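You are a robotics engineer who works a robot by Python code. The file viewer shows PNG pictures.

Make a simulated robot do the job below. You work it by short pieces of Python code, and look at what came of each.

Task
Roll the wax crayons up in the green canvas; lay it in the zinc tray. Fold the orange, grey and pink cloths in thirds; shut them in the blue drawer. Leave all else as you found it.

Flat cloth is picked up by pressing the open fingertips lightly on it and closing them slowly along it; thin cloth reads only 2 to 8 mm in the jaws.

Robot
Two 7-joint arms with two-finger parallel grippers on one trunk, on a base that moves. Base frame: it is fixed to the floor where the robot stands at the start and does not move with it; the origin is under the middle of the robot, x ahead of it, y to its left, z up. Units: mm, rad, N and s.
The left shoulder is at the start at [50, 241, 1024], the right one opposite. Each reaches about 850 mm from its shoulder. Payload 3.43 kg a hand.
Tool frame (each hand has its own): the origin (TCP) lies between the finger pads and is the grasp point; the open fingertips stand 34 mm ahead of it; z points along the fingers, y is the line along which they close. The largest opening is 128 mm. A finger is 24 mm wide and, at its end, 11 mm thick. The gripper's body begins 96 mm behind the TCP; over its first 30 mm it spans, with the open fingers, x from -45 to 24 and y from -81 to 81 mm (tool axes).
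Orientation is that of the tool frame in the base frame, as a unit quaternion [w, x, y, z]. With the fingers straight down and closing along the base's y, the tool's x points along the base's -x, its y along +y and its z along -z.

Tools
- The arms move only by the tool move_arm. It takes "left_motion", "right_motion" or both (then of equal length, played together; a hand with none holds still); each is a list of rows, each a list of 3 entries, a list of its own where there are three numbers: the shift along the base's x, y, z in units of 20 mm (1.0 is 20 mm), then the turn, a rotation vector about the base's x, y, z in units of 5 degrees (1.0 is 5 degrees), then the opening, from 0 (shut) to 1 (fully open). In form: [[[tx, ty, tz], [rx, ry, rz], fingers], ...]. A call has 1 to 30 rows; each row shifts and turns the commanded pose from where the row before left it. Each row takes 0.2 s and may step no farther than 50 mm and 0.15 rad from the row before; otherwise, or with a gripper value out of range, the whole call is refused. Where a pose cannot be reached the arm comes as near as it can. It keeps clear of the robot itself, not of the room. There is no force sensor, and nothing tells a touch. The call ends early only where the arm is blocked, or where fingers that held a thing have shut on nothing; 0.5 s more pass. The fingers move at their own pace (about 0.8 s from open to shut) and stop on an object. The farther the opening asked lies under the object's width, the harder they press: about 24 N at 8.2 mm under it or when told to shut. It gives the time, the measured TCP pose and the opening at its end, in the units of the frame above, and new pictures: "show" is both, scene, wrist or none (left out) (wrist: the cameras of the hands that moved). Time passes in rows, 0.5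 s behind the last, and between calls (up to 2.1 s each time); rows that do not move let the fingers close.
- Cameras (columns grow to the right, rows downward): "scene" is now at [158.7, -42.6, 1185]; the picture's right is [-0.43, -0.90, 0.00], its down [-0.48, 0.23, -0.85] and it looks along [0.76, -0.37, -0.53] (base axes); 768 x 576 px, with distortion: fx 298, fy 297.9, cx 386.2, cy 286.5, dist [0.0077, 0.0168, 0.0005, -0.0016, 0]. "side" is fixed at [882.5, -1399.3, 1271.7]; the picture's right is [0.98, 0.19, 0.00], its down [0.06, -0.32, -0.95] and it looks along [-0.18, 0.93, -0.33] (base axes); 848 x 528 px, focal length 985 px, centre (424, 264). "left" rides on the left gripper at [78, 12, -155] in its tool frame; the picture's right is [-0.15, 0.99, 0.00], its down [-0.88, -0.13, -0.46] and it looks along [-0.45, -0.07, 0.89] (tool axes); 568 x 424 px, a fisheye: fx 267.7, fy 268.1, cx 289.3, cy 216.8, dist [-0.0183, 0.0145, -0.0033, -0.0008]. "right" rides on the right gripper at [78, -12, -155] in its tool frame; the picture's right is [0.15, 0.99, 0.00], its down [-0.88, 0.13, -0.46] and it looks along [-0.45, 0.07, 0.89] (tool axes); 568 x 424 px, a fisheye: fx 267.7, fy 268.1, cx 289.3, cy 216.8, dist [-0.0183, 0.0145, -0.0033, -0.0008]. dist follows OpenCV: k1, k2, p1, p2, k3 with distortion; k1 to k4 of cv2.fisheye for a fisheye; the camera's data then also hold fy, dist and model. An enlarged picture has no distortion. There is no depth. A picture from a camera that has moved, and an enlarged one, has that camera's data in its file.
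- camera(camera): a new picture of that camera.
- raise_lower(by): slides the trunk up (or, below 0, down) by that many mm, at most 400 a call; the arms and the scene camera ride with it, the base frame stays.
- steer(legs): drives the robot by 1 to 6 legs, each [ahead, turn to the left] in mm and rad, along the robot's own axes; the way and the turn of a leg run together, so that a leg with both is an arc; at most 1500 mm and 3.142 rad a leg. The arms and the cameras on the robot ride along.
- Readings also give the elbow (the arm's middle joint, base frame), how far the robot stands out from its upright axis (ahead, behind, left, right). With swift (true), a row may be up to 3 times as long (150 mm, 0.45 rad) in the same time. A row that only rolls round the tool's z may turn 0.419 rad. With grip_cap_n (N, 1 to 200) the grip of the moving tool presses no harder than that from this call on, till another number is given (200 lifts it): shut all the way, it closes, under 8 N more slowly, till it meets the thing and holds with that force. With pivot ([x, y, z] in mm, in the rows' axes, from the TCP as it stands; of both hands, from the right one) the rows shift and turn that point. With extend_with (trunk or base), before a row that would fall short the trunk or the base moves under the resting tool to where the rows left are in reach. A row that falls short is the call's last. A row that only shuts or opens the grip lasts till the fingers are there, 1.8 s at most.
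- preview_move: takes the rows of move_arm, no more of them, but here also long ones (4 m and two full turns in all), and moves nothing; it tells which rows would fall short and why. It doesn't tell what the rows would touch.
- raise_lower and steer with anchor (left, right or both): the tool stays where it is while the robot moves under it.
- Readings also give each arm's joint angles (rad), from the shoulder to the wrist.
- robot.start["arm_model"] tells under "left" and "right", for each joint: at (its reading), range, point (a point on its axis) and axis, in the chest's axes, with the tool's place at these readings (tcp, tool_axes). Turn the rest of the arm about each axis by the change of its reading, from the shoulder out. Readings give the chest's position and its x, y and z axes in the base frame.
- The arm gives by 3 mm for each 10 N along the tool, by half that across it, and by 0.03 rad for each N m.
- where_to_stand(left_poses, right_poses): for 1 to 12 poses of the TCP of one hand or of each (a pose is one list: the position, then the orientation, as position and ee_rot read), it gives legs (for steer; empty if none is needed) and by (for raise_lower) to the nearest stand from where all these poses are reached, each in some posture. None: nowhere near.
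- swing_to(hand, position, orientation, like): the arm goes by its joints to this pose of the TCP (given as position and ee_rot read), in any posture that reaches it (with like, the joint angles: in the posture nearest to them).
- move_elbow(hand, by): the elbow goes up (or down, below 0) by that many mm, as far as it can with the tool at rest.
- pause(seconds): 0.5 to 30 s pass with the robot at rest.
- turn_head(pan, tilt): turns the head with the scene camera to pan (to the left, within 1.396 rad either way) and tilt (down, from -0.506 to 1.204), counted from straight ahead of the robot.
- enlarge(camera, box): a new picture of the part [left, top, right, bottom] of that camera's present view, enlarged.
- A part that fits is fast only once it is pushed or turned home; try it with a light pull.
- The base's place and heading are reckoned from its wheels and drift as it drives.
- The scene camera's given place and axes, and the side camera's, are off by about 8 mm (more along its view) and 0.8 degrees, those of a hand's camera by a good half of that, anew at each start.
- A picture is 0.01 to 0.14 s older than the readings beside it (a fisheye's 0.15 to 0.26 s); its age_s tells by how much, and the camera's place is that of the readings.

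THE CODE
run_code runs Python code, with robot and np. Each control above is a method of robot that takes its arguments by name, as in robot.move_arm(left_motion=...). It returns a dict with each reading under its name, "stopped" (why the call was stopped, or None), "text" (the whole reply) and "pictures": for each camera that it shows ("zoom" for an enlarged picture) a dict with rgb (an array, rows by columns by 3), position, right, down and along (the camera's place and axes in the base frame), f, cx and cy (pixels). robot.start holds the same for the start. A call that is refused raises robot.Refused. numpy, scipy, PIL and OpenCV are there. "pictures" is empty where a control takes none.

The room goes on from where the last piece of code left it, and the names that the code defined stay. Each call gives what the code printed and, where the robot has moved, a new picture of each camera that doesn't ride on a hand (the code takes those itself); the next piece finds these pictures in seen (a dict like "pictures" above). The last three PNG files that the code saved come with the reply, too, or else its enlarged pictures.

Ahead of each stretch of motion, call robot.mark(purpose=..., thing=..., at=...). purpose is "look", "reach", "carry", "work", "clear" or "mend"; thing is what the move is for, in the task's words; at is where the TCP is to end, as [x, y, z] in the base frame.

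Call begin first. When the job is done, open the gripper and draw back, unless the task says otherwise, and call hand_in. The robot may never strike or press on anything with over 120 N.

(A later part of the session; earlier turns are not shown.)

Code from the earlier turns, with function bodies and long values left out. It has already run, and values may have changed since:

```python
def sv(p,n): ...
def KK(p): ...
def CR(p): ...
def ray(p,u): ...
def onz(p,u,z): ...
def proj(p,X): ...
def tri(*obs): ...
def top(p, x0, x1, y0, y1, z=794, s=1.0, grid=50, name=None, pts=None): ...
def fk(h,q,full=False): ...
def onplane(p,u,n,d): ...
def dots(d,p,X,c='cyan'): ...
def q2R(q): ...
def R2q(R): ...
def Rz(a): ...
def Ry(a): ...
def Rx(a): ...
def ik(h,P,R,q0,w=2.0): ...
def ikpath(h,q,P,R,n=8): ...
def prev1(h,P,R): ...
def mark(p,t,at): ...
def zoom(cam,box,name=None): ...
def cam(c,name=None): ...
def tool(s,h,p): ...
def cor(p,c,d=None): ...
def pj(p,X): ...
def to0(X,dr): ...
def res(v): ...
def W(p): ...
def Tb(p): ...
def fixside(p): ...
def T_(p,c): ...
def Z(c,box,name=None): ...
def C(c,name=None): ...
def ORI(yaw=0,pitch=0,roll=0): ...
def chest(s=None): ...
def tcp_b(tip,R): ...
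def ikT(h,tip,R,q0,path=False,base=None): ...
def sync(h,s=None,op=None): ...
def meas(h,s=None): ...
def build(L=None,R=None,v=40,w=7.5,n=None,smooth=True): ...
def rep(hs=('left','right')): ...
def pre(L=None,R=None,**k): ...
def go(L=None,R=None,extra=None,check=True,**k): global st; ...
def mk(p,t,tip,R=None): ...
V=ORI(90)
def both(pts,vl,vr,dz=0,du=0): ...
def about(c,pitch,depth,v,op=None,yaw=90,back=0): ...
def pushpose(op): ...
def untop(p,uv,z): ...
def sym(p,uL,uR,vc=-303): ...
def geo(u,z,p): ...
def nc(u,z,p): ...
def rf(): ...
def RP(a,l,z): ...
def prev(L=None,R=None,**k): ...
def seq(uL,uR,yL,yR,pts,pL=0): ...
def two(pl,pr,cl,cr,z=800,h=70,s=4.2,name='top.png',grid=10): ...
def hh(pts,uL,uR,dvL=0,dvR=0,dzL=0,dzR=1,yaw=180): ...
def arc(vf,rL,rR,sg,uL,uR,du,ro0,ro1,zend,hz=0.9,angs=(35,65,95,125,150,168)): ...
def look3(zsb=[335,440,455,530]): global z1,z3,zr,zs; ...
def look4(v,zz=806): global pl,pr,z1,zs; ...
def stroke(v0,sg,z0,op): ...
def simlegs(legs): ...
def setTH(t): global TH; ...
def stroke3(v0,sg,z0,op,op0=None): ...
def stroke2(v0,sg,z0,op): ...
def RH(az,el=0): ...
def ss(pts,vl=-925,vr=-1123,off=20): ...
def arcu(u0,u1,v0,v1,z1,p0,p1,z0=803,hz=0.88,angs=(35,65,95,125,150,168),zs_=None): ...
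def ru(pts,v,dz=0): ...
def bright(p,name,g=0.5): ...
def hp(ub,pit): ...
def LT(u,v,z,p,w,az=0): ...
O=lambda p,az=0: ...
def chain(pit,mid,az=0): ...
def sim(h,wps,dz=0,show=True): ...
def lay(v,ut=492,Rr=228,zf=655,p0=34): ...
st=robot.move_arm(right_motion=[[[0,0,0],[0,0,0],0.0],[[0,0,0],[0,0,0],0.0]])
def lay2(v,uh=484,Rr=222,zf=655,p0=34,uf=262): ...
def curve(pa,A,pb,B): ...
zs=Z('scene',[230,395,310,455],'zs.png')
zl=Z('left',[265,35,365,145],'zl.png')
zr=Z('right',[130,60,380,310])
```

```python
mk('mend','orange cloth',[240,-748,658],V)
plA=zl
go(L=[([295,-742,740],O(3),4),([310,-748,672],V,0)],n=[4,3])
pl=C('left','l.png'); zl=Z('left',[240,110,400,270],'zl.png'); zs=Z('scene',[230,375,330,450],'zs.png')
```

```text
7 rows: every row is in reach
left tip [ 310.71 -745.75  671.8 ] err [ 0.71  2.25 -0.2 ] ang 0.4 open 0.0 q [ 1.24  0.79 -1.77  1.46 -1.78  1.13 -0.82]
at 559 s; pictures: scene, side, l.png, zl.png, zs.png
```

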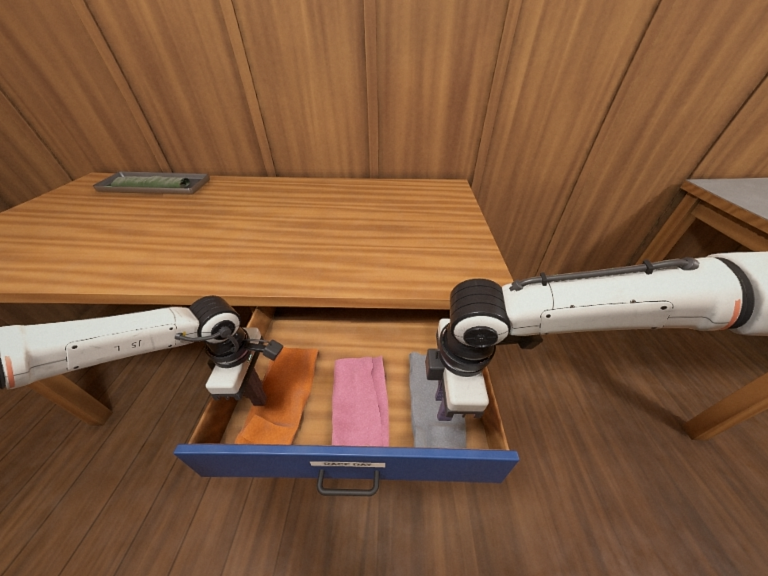

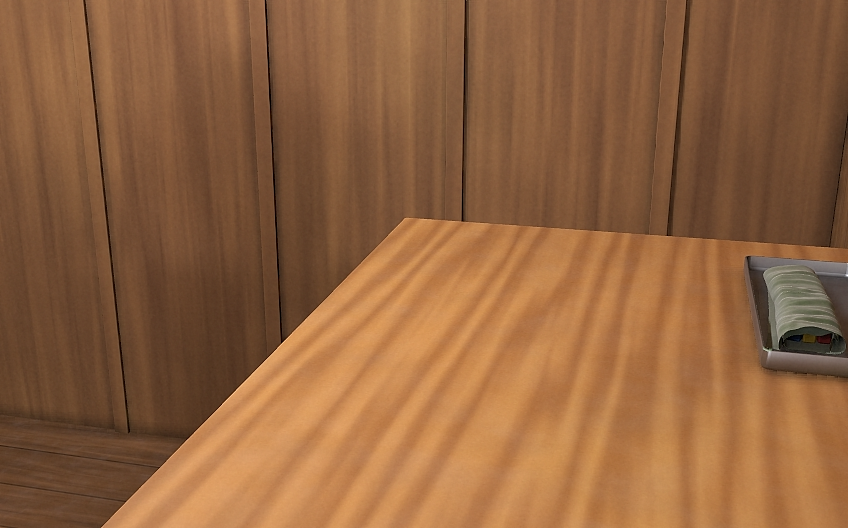

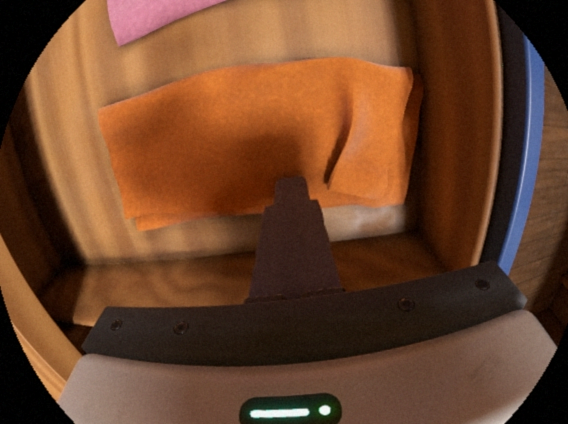

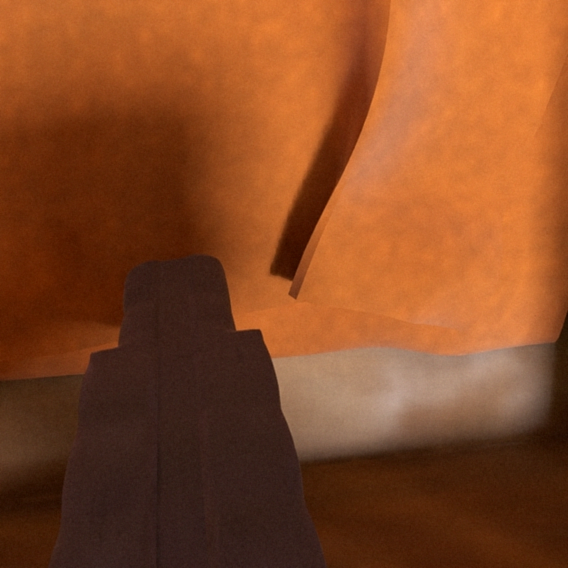

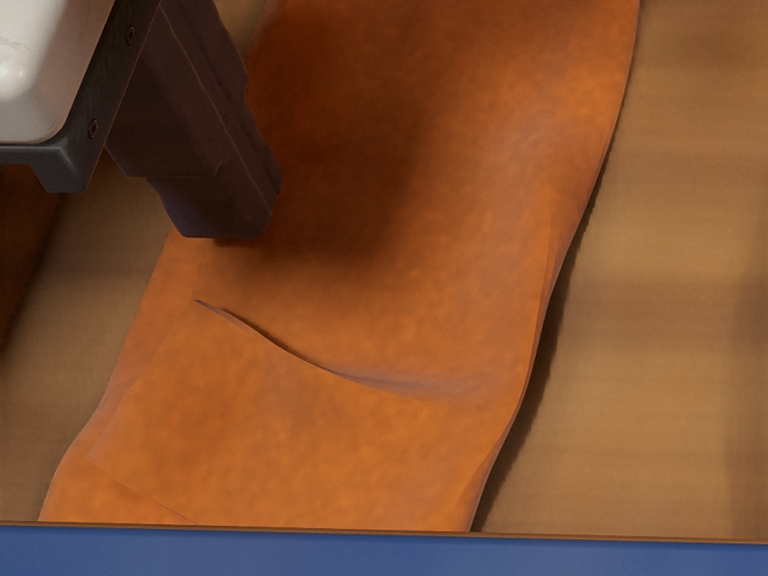

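```python
print('peak',*tri((plA,[(154,437)]),(zl,[(293,297)])),'| with scene',*tri((zs,[(196,300)]),(zl,[(293,297)])))
print('low near corner',*tri((plA,[(365,495)]),(zl,[(557,342)])))
print('flap corner',*tri((plA,[(283,472)]),(zl,[(462,328)])))
p,_=meas('left'); print('finger in scene',pj(zs,p+[-11,12,0]),pj(zs,p+[-11,-12,0]))
```

```text
peak [ 284.66 -742.02  668.96] [0. 0.] | with scene [ 284.62 -742.49  667.61] [0.95 0.95]
low near corner [ 216.55 -712.75  652.27] [0.04 0.04]
flap corner [ 243.23 -724.44  660.32] [0.2 0.2]
finger in scene [175.79 240.1 ] [259.82 241.51]
at 559 s; pictures: none, as the robot has not moved
```

```python
go(L=[([304,-751,659],V,0),([285,-750,659],V,0),([262,-748,660],V,0),([240,-745,660],V,0),([236,-745,690],V,0),([240,-742,745],V,0)],n=[2,1,1,2,1,2])
pl=C('left','l.png'); zl=Z('left',[130,60,370,260],'zl.png'); zs=Z('scene',[230,335,330,450],'zs.png')
```

```text
9 rows: every row is in reach
left tip [ 241.17 -739.95  745.1 ] err [1.17 2.05 0.1 ] ang 0.4 open 0.0 q [ 1.35  1.03 -1.75  1.9  -1.81  1.26 -0.65]
at 561 s; pictures: scene, side, l.png, zl.png, zs.png
```

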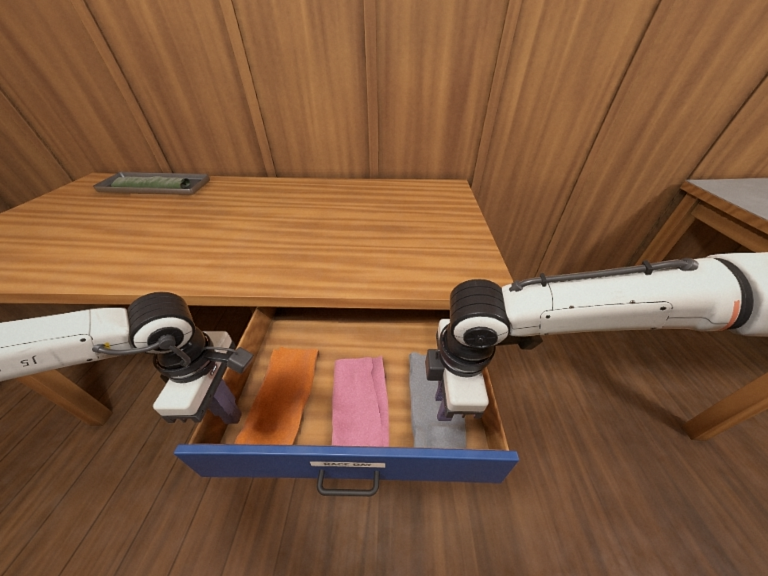

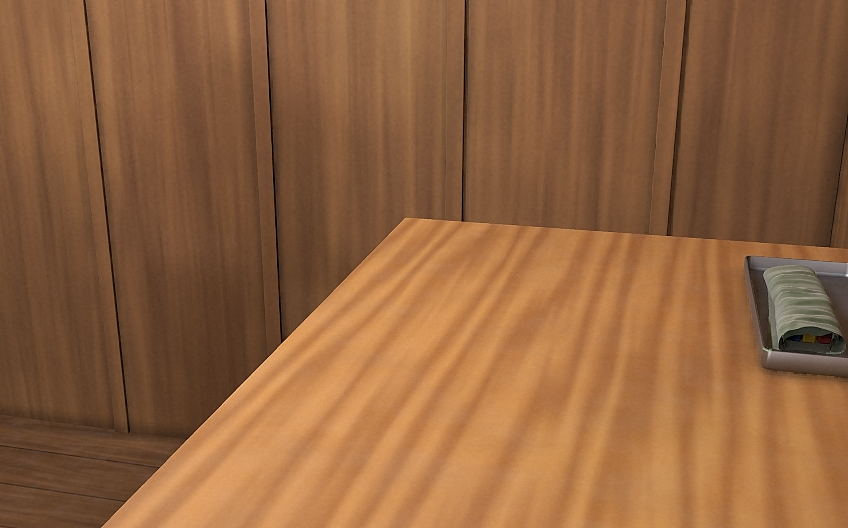

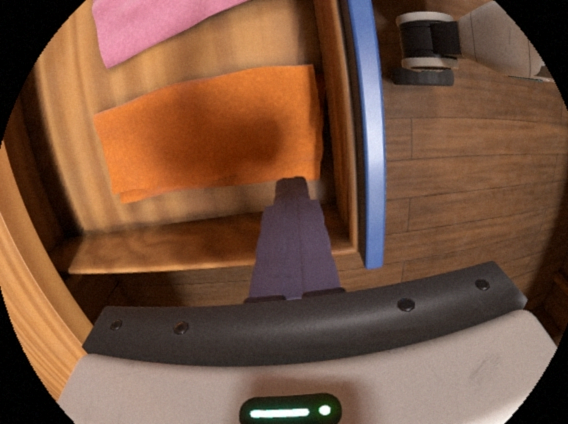

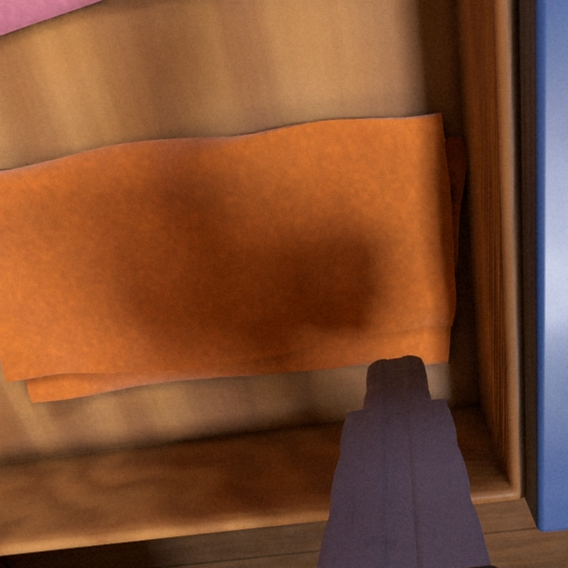

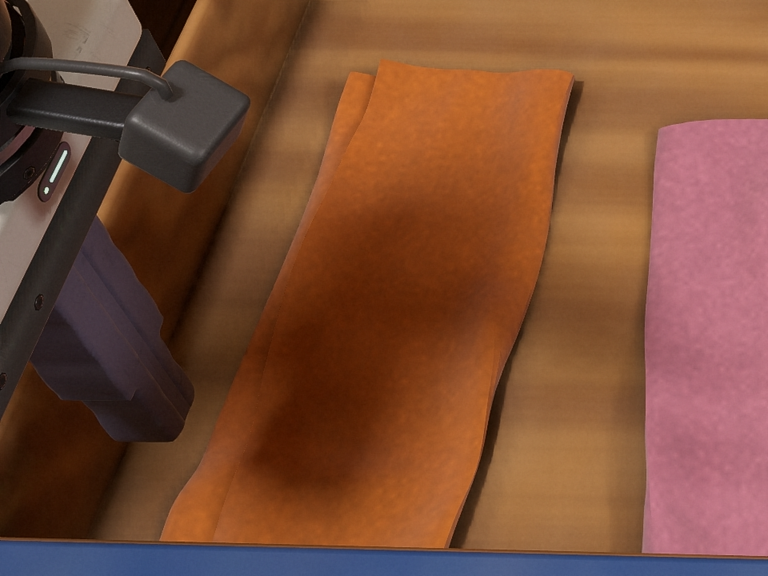

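```python
mk('clear','orange cloth',[240,-690,880],O(8))
go(L=[([240,-725,820],O(4),30),([240,-690,880],O(8),70)],n=[2,3])
pl=C('left'); zs=Z('scene',[200,300,520,480],'zs.png')
mk('reach','blue drawer',[163,-1052,702],O(20))
go(R=[([185,-1090,800],O(9),10),([143,-1060,775],O(14),0),([150,-1052,702],O(20),0)],n=[2,2,3])
pr=C('right','r.png')
```

```text
5 rows: every row is in reach
left tip [ 241.57 -688.09  880.13] err [1.57 1.91 0.13] ang 0.3 open 70.4 q [ 1.61  1.32 -1.63  2.1  -1.67  1.45 -0.78]
7 rows: every row is in reach
right tip [  150.57 -1051.84   701.86] err [ 0.57  0.16 -0.14] ang 0.5 open 0.0 q [ 1.36  0.15 -2.14  2.09  0.75 -1.37  0.63]
at 565 s; pictures: scene, side, zs.png, r.png
```

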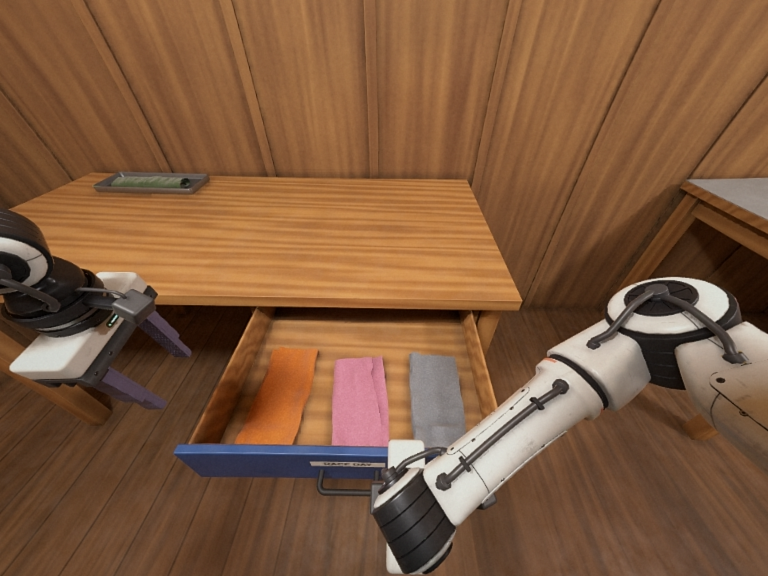

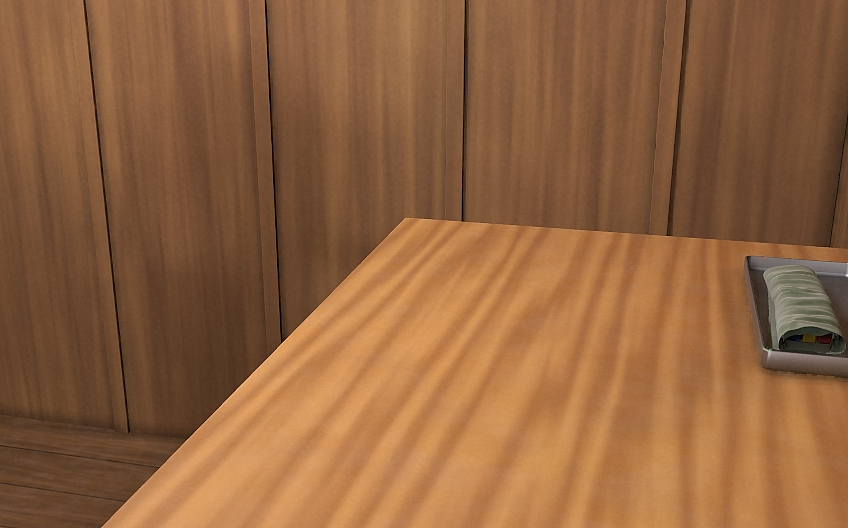

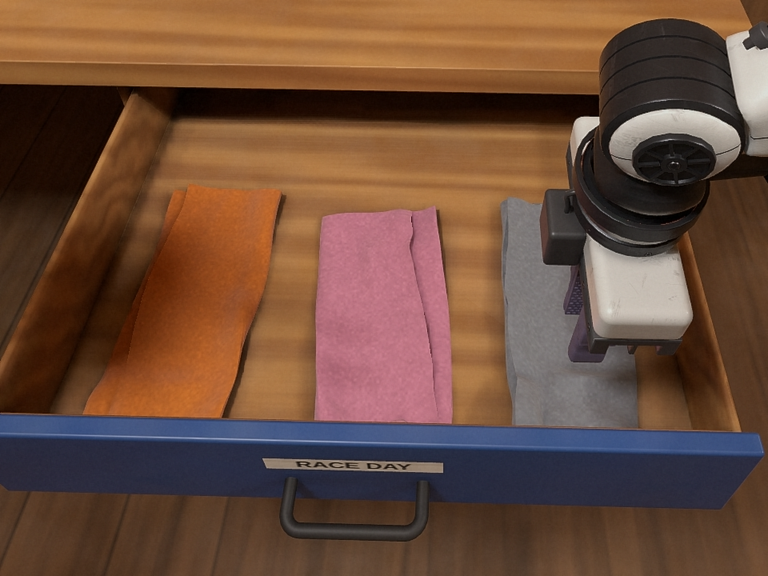

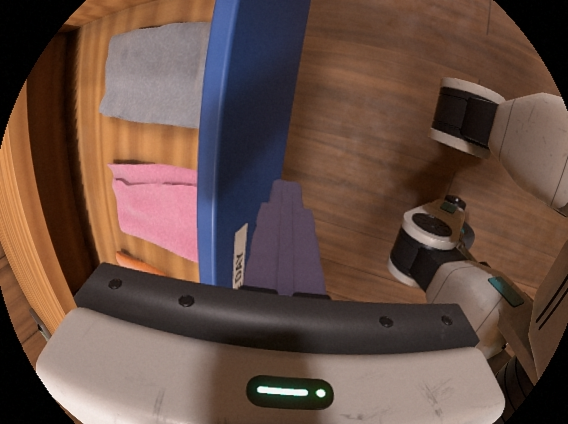

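```python
mk('work','blue drawer',[510,-1052,702],O(36))
go(R=[([172,-1052,702],O(20),0),([330,-1052,702],O(27),0),([470,-1052,702],O(35),0),([496,-1052,702],O(36),0)],n=[2,6,6,3])
zr=Z('right',[130,60,380,310],'zr.png'); zs=Z('scene',[230,280,510,380],'zs.png')
```

```text
17 rows: every row is in reach
right tip [  492.29 -1054.17   699.41] err [-3.71 -2.17 -2.59] ang 0.9 open 0.0 q [ 1.36  0.03 -2.1   1.01  0.93 -0.8  -0.08]
at 568 s; pictures: scene, side, zr.png, zs.png
```

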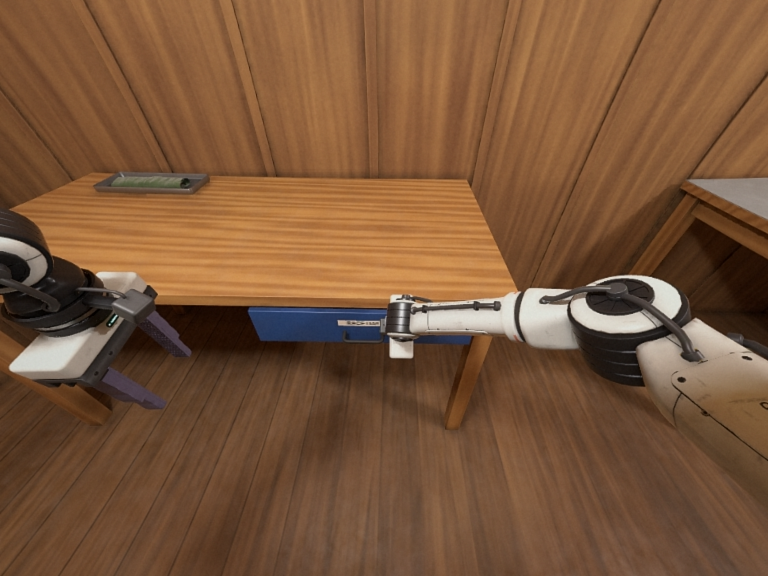

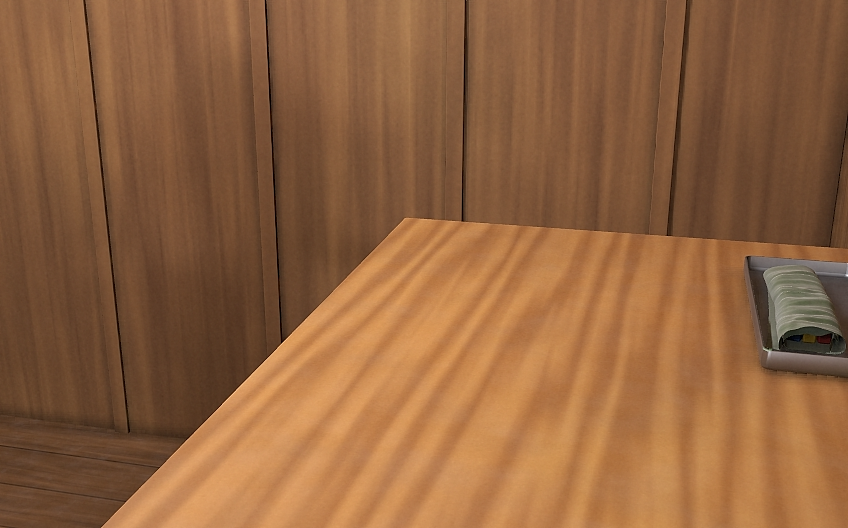

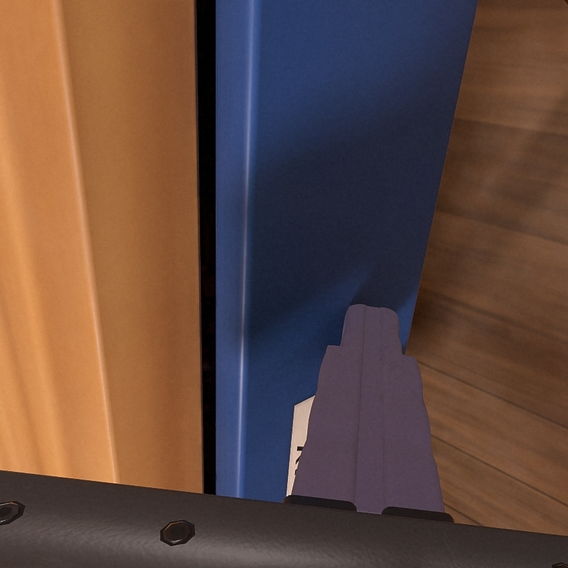

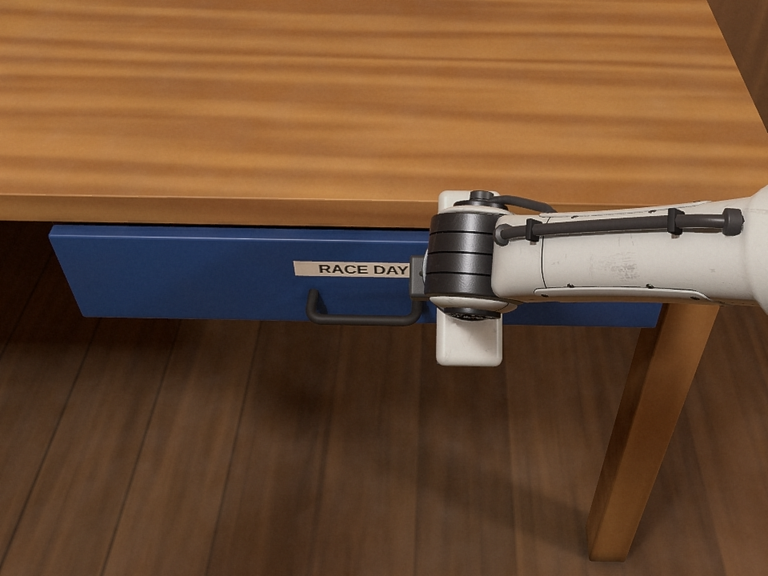

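```python
last=meas('right')[0][0]; uc=496
for d in (15,4,4,4,4):
    uc+=d; go(R=[([uc,-1052,702],O(36),0)],n=[2 if d>5 else 1],check=False)
    p=meas('right')[0][0]
    if uc-p>6.8: break
    last=p
zr=Z('right',[130,60,380,310],'zr.png'); zs=Z('scene',[230,280,510,380],'zs.png')
```

```text
right tip [  507.23 -1054.28   699.41] err [-3.77 -2.28 -2.59] ang 0.9 open 0.0 q [ 1.34  0.   -2.09  0.91  0.98 -0.77 -0.16]
right tip [  509.33 -1054.27   699.41] err [-5.67 -2.27 -2.59] ang 0.9 open 0.0 q [ 1.34 -0.01 -2.08  0.89  0.99 -0.77 -0.18]
right tip [  509.34 -1054.18   699.49] err [-9.66 -2.18 -2.51] ang 1.3 open 0.0 q [ 1.33 -0.01 -2.08  0.87  1.01 -0.77 -0.2 ]
at 570 s; pictures: scene, side, zr.png, zs.png
```

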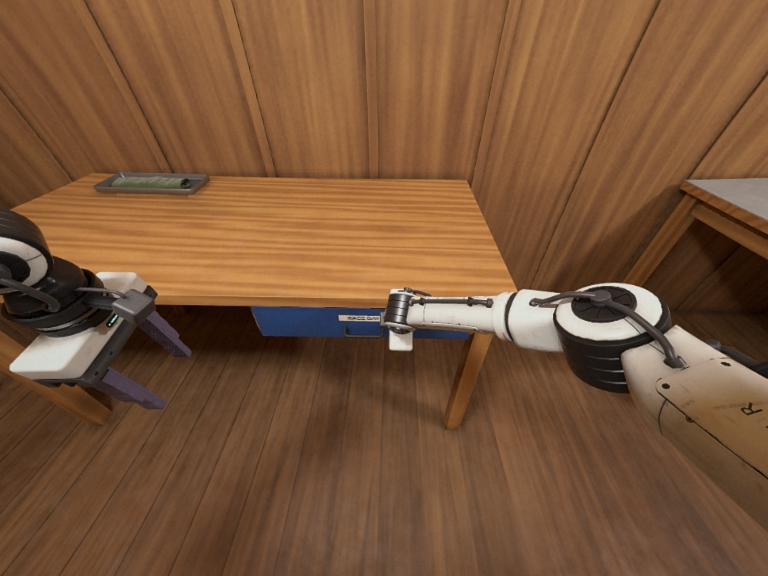

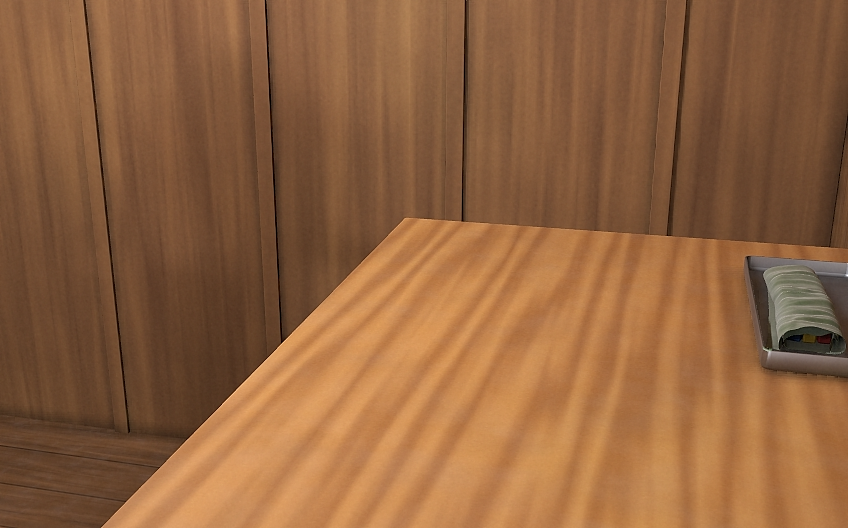

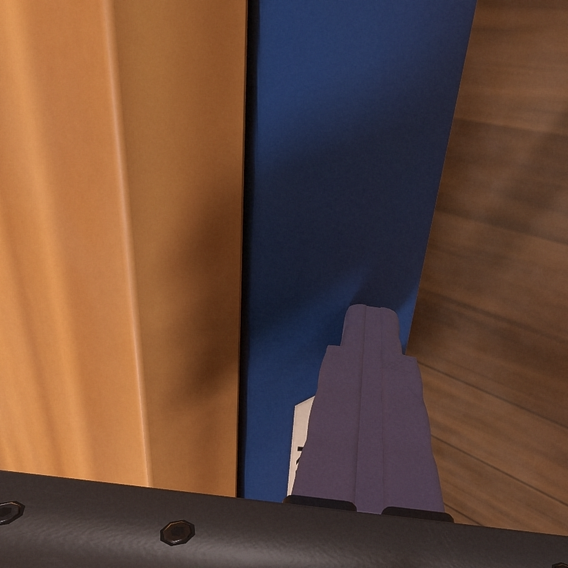

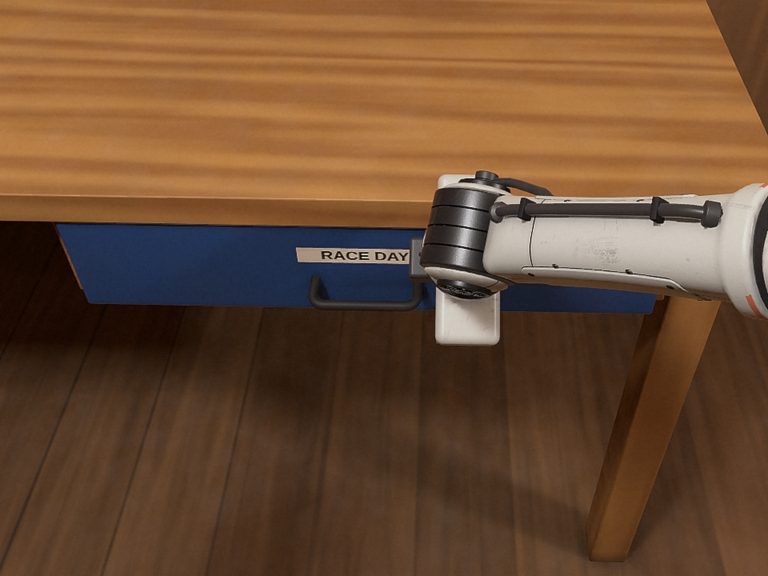

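```python
mk('clear','blue drawer',[290,-1230,870],O(18))
go(R=[([465,-1060,715],O(35),0),([390,-1120,780],O(28),45),([290,-1230,870],O(18),80)],n=[2,3,5])
zs=Z('scene',[230,280,510,380],'zs.png'); zt=Z('scene',[85,150,225,215],'zt.png'); zsd=Z('side',[720,240,848,390],'zsd.png'); print(st['left_opening'],st['right_opening'])
```

```text
10 rows: every row is in reach
right tip [  289.62 -1229.7    870.29] err [-0.38  0.3   0.29] ang 0.5 open 80.2 q [ 1.94  0.87 -2.09  2.15  1.33 -1.15 -0.24]
70.4 80.2
at 572 s; pictures: scene, side, zs.png, zt.png, zsd.png
```

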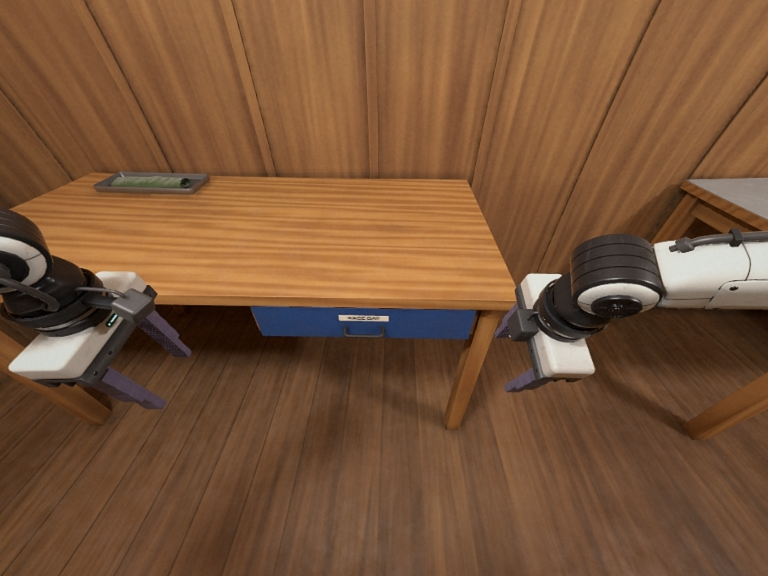

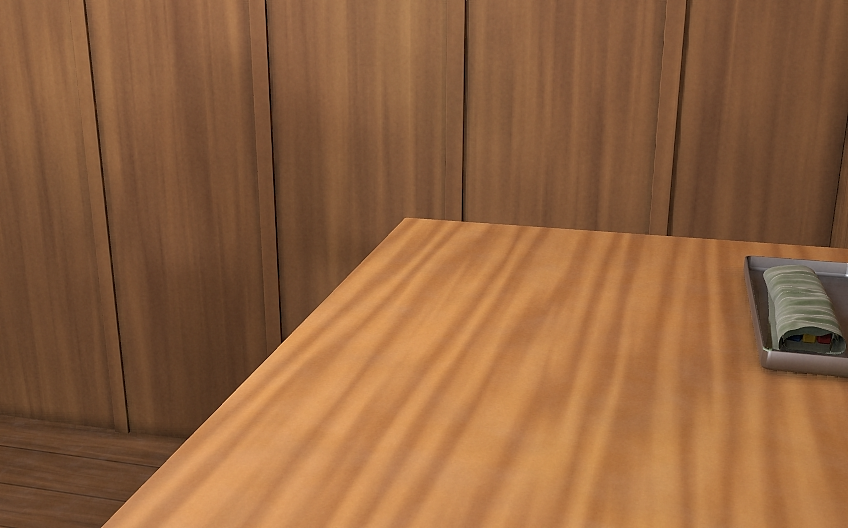

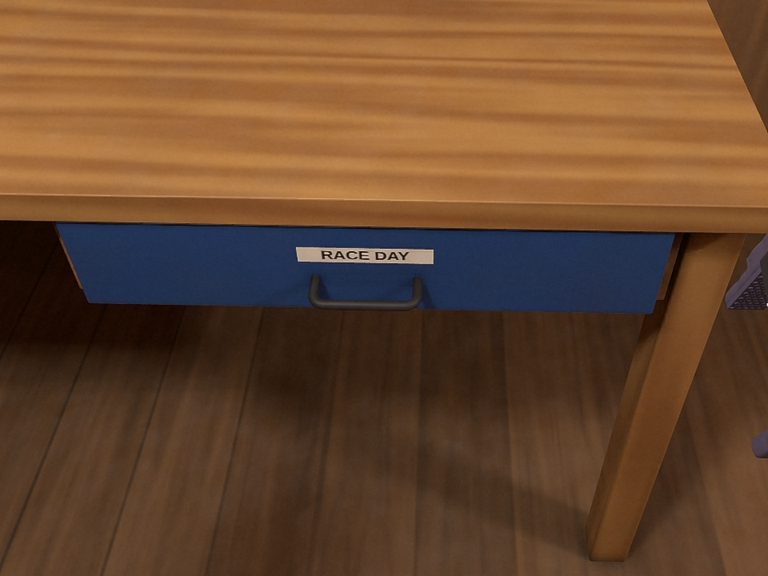

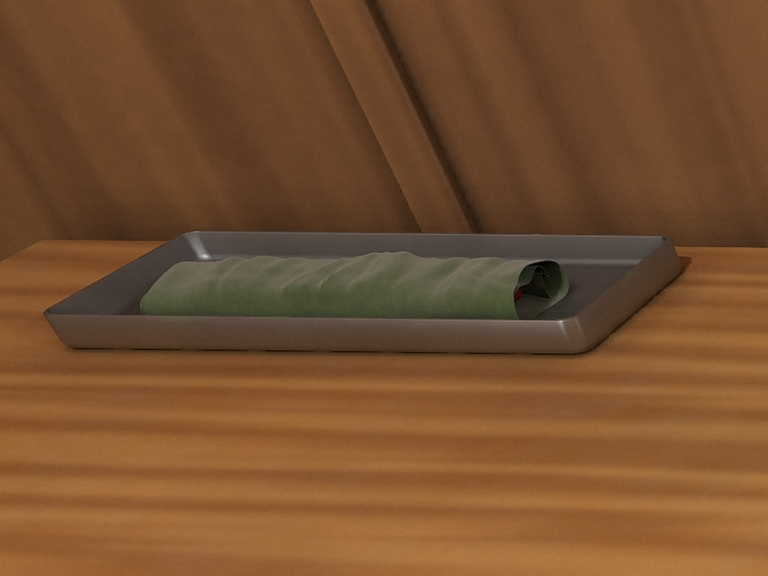

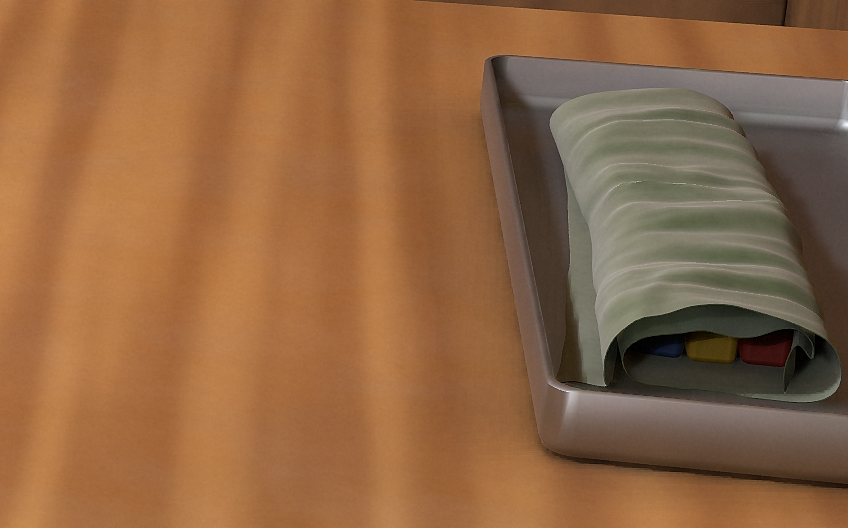

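Request:
hand_in()

```text
Handed in.
```

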